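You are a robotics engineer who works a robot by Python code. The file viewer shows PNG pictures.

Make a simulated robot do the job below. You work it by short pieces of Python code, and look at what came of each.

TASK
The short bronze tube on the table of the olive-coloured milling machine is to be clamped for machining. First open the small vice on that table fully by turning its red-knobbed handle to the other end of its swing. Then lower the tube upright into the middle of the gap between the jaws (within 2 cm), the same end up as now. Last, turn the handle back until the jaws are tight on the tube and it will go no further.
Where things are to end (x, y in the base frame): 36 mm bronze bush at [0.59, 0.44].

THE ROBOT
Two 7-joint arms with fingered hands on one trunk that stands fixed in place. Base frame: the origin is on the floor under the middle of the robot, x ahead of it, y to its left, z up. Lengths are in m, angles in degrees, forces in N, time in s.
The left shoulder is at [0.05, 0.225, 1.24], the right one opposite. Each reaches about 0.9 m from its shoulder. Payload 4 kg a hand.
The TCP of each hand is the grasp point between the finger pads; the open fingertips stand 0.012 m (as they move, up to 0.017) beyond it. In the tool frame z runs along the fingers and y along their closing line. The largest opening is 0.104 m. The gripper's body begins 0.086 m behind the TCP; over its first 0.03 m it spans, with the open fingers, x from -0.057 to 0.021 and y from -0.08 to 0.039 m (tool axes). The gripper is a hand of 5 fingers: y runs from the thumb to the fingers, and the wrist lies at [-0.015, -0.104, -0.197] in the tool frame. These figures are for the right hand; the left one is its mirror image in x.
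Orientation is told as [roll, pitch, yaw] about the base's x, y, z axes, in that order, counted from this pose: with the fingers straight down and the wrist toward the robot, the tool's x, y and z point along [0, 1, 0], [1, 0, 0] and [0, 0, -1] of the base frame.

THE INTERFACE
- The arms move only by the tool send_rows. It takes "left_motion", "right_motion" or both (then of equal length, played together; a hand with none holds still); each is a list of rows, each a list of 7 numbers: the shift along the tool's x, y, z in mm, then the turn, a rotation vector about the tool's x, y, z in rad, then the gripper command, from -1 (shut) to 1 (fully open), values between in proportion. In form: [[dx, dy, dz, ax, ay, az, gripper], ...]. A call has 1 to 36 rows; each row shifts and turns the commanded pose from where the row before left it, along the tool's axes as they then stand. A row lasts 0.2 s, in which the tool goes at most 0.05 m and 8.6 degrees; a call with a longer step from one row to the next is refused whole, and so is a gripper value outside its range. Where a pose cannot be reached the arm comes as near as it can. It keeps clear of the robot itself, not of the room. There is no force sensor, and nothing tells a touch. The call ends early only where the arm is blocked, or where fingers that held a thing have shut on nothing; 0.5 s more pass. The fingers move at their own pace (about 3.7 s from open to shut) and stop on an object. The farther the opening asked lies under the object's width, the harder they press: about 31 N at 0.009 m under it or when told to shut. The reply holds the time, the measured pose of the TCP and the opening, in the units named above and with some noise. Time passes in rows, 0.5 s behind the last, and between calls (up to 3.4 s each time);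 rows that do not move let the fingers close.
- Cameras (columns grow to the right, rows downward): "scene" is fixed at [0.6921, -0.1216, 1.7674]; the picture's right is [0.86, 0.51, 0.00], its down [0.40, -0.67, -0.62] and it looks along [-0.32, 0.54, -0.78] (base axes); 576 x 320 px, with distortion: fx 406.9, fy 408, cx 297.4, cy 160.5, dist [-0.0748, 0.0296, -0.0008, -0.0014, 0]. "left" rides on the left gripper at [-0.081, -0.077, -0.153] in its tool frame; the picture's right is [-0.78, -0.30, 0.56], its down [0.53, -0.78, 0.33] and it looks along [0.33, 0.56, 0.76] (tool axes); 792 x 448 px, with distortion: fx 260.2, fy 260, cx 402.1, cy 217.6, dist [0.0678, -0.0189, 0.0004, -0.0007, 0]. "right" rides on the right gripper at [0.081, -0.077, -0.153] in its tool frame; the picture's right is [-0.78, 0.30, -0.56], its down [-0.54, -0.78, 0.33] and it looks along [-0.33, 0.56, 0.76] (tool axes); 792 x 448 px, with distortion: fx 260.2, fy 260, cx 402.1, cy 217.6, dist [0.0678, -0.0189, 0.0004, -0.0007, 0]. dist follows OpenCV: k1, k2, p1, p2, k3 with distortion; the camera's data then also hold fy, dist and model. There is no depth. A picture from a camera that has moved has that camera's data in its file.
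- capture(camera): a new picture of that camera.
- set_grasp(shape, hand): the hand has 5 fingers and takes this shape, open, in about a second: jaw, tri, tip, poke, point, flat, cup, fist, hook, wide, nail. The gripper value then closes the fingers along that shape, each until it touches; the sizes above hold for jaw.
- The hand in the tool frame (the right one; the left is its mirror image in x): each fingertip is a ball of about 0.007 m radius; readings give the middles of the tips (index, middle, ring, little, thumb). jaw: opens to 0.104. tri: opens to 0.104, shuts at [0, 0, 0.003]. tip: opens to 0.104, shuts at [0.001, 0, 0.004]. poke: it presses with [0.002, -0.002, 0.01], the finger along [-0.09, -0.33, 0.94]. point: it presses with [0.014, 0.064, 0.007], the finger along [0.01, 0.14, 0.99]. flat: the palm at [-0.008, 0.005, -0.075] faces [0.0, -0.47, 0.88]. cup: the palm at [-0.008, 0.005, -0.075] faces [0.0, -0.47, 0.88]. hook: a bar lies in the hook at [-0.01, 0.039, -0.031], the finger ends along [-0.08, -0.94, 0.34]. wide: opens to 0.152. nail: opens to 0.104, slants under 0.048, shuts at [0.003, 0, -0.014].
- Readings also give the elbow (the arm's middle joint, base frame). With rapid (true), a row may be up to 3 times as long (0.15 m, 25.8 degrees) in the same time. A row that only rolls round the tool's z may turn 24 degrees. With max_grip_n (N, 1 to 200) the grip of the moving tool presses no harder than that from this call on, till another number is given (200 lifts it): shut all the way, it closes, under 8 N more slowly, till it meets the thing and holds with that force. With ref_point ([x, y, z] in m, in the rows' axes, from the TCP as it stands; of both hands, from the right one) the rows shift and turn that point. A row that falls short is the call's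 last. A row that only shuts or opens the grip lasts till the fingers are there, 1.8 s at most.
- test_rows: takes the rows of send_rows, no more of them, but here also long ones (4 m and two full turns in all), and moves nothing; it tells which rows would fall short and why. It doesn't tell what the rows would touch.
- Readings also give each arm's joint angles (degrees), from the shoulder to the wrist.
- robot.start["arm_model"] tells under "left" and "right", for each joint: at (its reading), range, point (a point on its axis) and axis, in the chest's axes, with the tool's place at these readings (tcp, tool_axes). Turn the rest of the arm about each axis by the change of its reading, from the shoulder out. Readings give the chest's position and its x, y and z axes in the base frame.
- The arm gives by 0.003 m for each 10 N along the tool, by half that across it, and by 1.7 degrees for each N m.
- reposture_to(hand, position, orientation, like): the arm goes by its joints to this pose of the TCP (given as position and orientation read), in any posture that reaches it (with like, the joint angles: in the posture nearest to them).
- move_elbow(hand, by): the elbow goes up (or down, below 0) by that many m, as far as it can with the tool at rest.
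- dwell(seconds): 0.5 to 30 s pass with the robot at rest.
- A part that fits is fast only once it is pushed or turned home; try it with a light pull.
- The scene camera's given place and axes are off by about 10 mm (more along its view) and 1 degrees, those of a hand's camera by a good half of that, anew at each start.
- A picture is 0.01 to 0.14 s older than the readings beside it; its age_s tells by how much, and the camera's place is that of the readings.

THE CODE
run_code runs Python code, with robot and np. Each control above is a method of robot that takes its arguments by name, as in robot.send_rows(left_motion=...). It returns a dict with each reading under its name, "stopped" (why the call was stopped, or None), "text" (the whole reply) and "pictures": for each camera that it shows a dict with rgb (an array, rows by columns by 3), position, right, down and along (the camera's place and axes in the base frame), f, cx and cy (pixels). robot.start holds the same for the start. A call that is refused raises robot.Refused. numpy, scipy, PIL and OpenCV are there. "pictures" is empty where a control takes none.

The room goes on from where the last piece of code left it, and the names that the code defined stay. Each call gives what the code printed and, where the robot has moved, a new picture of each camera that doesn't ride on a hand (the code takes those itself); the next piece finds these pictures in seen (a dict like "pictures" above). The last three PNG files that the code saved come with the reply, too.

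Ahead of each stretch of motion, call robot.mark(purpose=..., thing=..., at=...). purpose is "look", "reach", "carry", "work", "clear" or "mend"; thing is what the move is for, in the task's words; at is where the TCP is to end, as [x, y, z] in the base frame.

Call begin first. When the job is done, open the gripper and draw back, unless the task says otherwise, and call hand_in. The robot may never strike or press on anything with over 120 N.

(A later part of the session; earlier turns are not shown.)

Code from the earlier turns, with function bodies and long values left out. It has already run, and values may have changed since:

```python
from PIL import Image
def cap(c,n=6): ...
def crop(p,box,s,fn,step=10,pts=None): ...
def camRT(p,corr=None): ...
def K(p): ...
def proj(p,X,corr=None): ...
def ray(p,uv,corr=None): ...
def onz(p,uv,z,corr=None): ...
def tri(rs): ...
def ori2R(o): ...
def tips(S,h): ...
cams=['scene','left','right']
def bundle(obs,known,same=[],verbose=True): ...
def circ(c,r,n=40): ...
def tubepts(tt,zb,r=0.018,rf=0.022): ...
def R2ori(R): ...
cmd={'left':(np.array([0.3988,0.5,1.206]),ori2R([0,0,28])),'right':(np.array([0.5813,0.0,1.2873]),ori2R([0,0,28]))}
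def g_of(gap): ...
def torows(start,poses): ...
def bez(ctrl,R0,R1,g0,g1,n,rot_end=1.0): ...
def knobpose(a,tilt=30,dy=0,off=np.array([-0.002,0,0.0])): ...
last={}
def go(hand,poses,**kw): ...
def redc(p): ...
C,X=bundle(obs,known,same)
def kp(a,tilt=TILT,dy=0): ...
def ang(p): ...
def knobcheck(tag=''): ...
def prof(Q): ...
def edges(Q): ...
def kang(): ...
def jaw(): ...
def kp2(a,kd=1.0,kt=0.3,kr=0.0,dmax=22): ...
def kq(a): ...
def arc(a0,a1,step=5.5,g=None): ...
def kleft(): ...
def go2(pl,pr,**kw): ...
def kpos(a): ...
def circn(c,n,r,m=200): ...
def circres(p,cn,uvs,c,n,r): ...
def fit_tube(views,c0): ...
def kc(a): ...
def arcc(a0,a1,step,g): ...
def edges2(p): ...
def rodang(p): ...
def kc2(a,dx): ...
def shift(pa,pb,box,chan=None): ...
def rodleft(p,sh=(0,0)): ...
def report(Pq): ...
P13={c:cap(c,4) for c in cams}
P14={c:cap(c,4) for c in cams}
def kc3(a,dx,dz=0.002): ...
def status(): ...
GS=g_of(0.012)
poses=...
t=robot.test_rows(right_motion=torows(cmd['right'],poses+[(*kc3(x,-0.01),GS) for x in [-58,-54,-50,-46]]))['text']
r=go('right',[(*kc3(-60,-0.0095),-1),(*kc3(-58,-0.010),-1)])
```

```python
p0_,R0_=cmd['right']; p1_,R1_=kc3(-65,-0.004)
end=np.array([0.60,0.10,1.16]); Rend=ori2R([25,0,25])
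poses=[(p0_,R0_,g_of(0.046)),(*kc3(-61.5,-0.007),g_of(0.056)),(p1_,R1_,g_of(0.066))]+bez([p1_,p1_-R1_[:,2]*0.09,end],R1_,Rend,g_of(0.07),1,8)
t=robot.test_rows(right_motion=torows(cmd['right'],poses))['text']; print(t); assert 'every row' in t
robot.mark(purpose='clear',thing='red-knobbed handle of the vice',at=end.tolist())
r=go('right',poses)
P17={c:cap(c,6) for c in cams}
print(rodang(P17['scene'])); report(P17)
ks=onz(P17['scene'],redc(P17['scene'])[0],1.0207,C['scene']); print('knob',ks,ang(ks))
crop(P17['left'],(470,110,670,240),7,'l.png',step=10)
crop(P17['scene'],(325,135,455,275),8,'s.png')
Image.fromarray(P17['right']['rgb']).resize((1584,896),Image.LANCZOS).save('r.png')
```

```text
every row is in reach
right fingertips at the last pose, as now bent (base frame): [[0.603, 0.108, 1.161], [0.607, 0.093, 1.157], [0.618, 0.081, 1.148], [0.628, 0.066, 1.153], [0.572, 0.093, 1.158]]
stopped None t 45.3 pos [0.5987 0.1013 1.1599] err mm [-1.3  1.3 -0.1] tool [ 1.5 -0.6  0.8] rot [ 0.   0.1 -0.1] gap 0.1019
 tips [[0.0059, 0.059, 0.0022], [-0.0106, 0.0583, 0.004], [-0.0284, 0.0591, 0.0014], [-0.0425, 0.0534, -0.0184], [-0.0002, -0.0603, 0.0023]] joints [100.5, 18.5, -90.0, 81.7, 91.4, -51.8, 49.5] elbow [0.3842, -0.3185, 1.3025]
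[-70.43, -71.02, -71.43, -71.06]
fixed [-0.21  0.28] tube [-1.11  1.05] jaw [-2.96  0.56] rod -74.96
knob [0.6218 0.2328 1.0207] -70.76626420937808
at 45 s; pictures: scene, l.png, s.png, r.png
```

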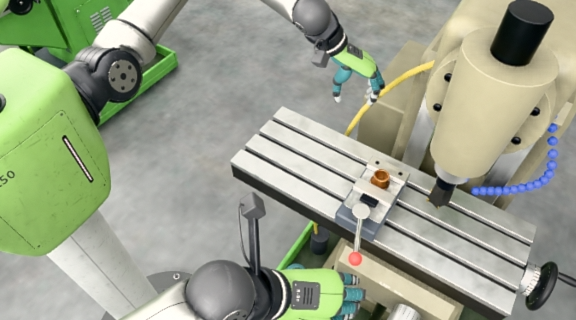

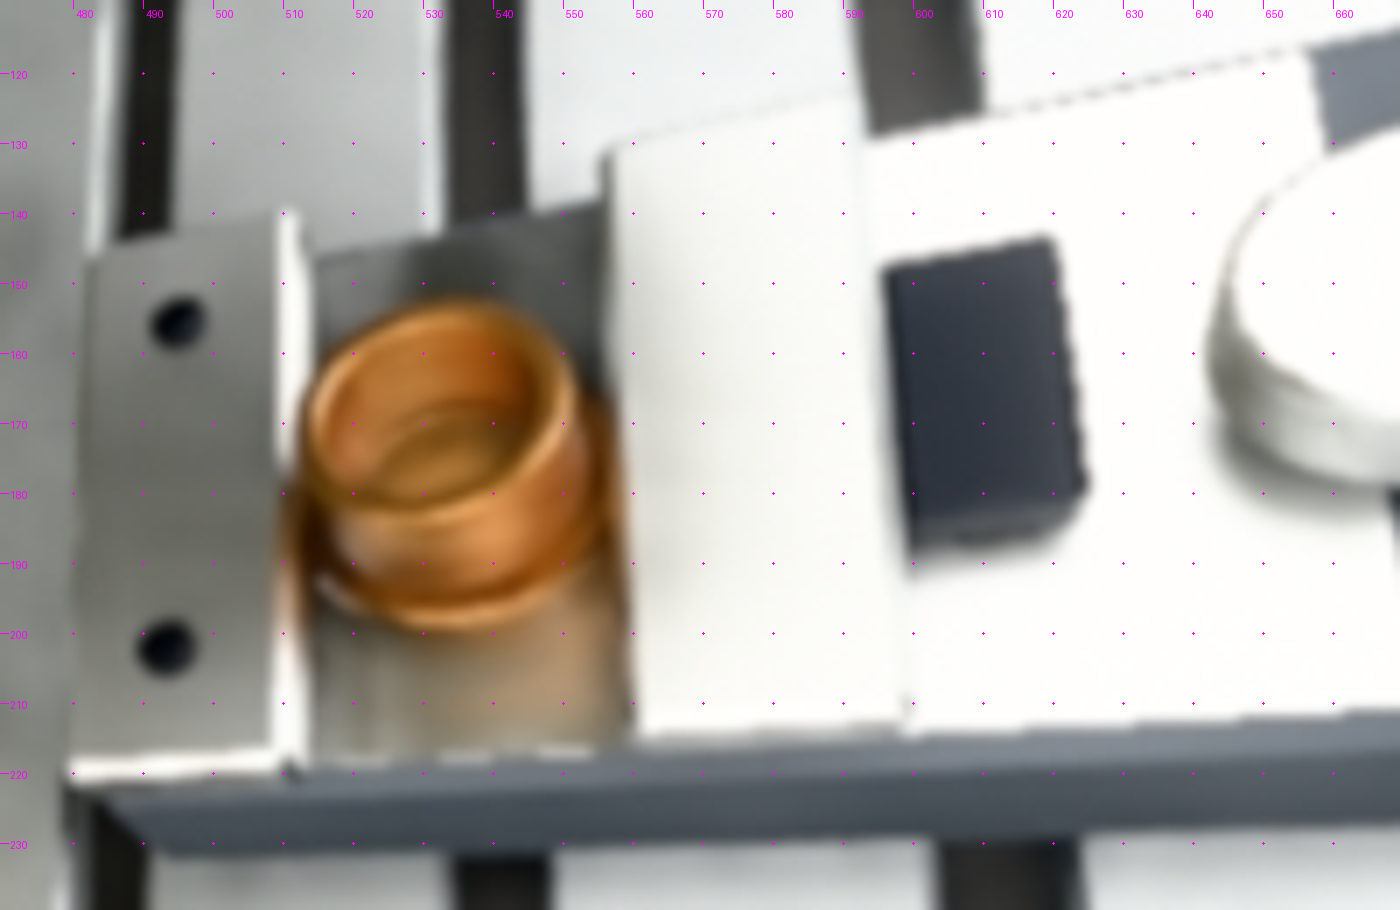

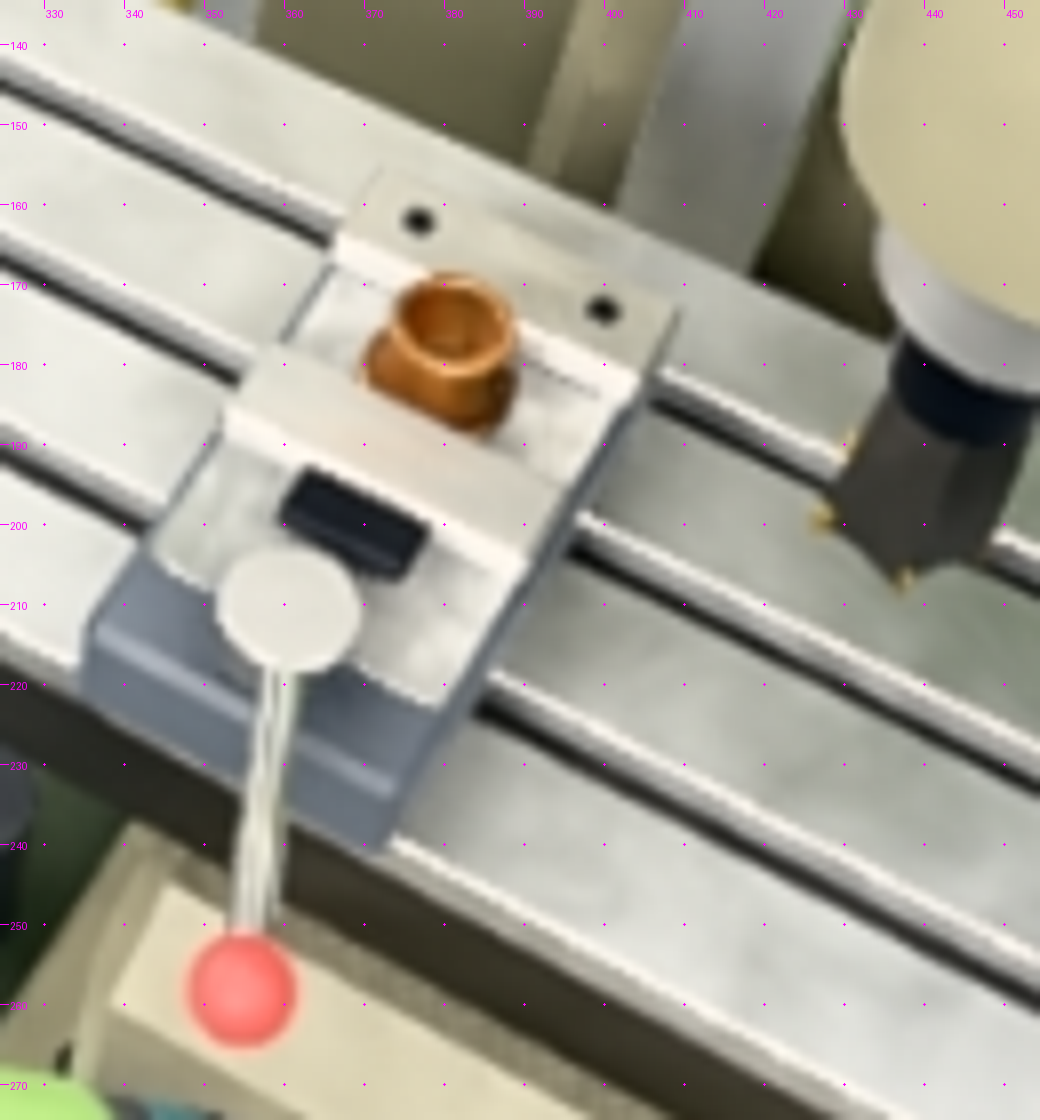

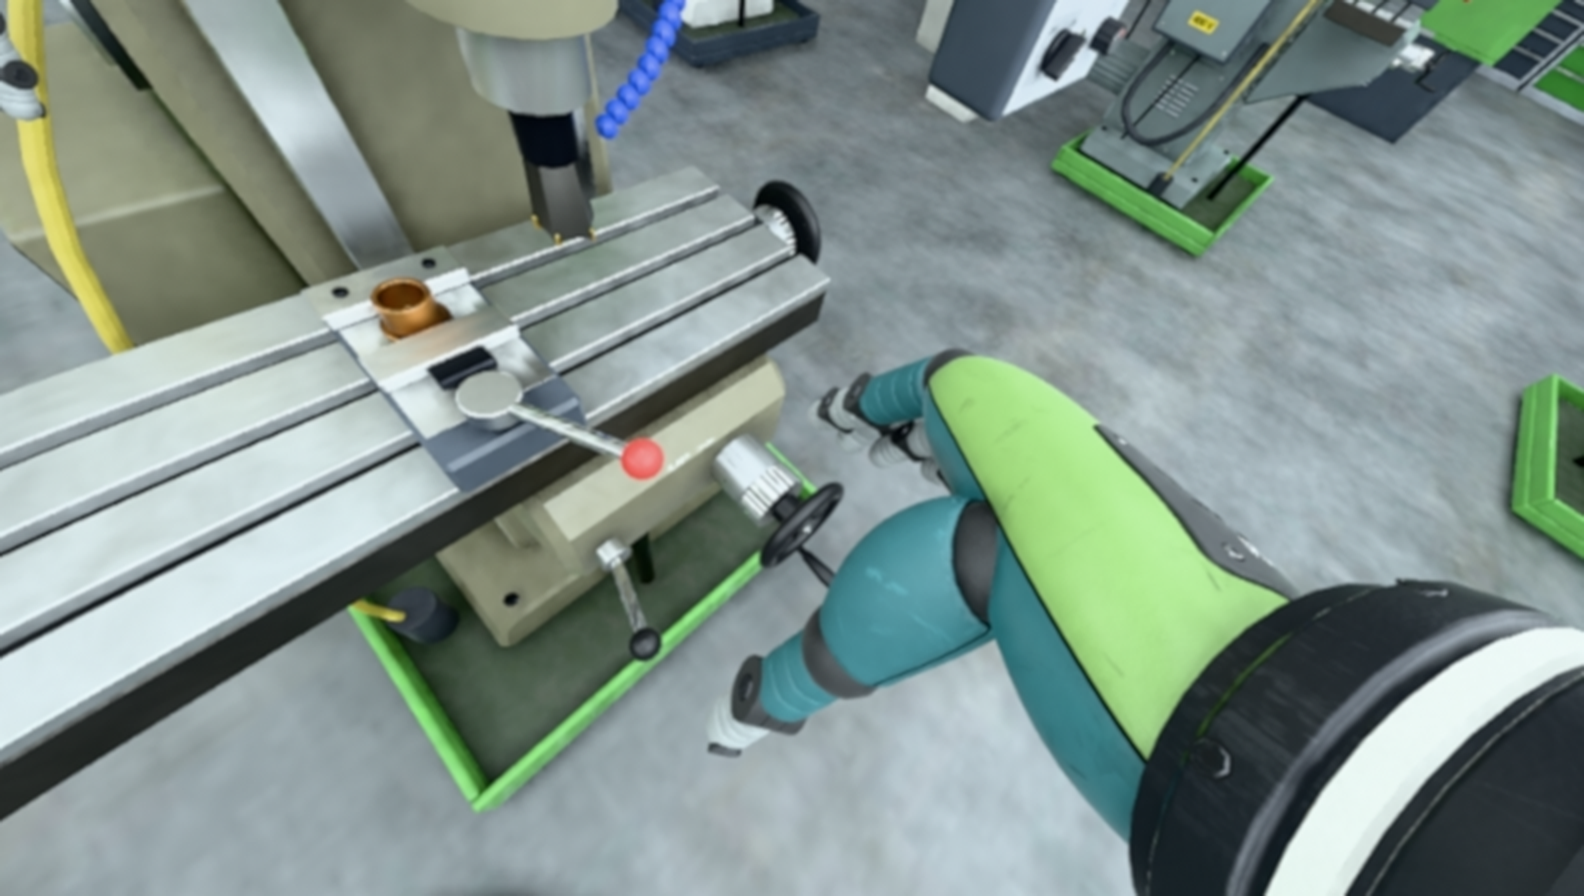

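```python
print(tri([ray(P17['scene'],(381.2,174.9),C['scene']),ray(P17['left'],(532.5,168.3),C['left']),ray(P17['right'],(200.7,146.8),C['right'])]))
P18={c:cap(c,4) for c in cams}; print(rodang(P18['scene'])); report(P18)
```

```text
(array([0.5845, 0.4491, 1.0179]), [np.float64(0.0007203253496658699), np.float64(0.002632858950185658), np.float64(0.002313331700452012)])
[-70.42, -71.01, -71.43, -71.07]
fixed [-0.21  0.27] tube [-1.07  1.07] jaw [-2.96  0.57] rod -78.31
at 45 s; pictures: none, as the robot has not moved
```

Request:
hand_in()

```text
Handed in.
```

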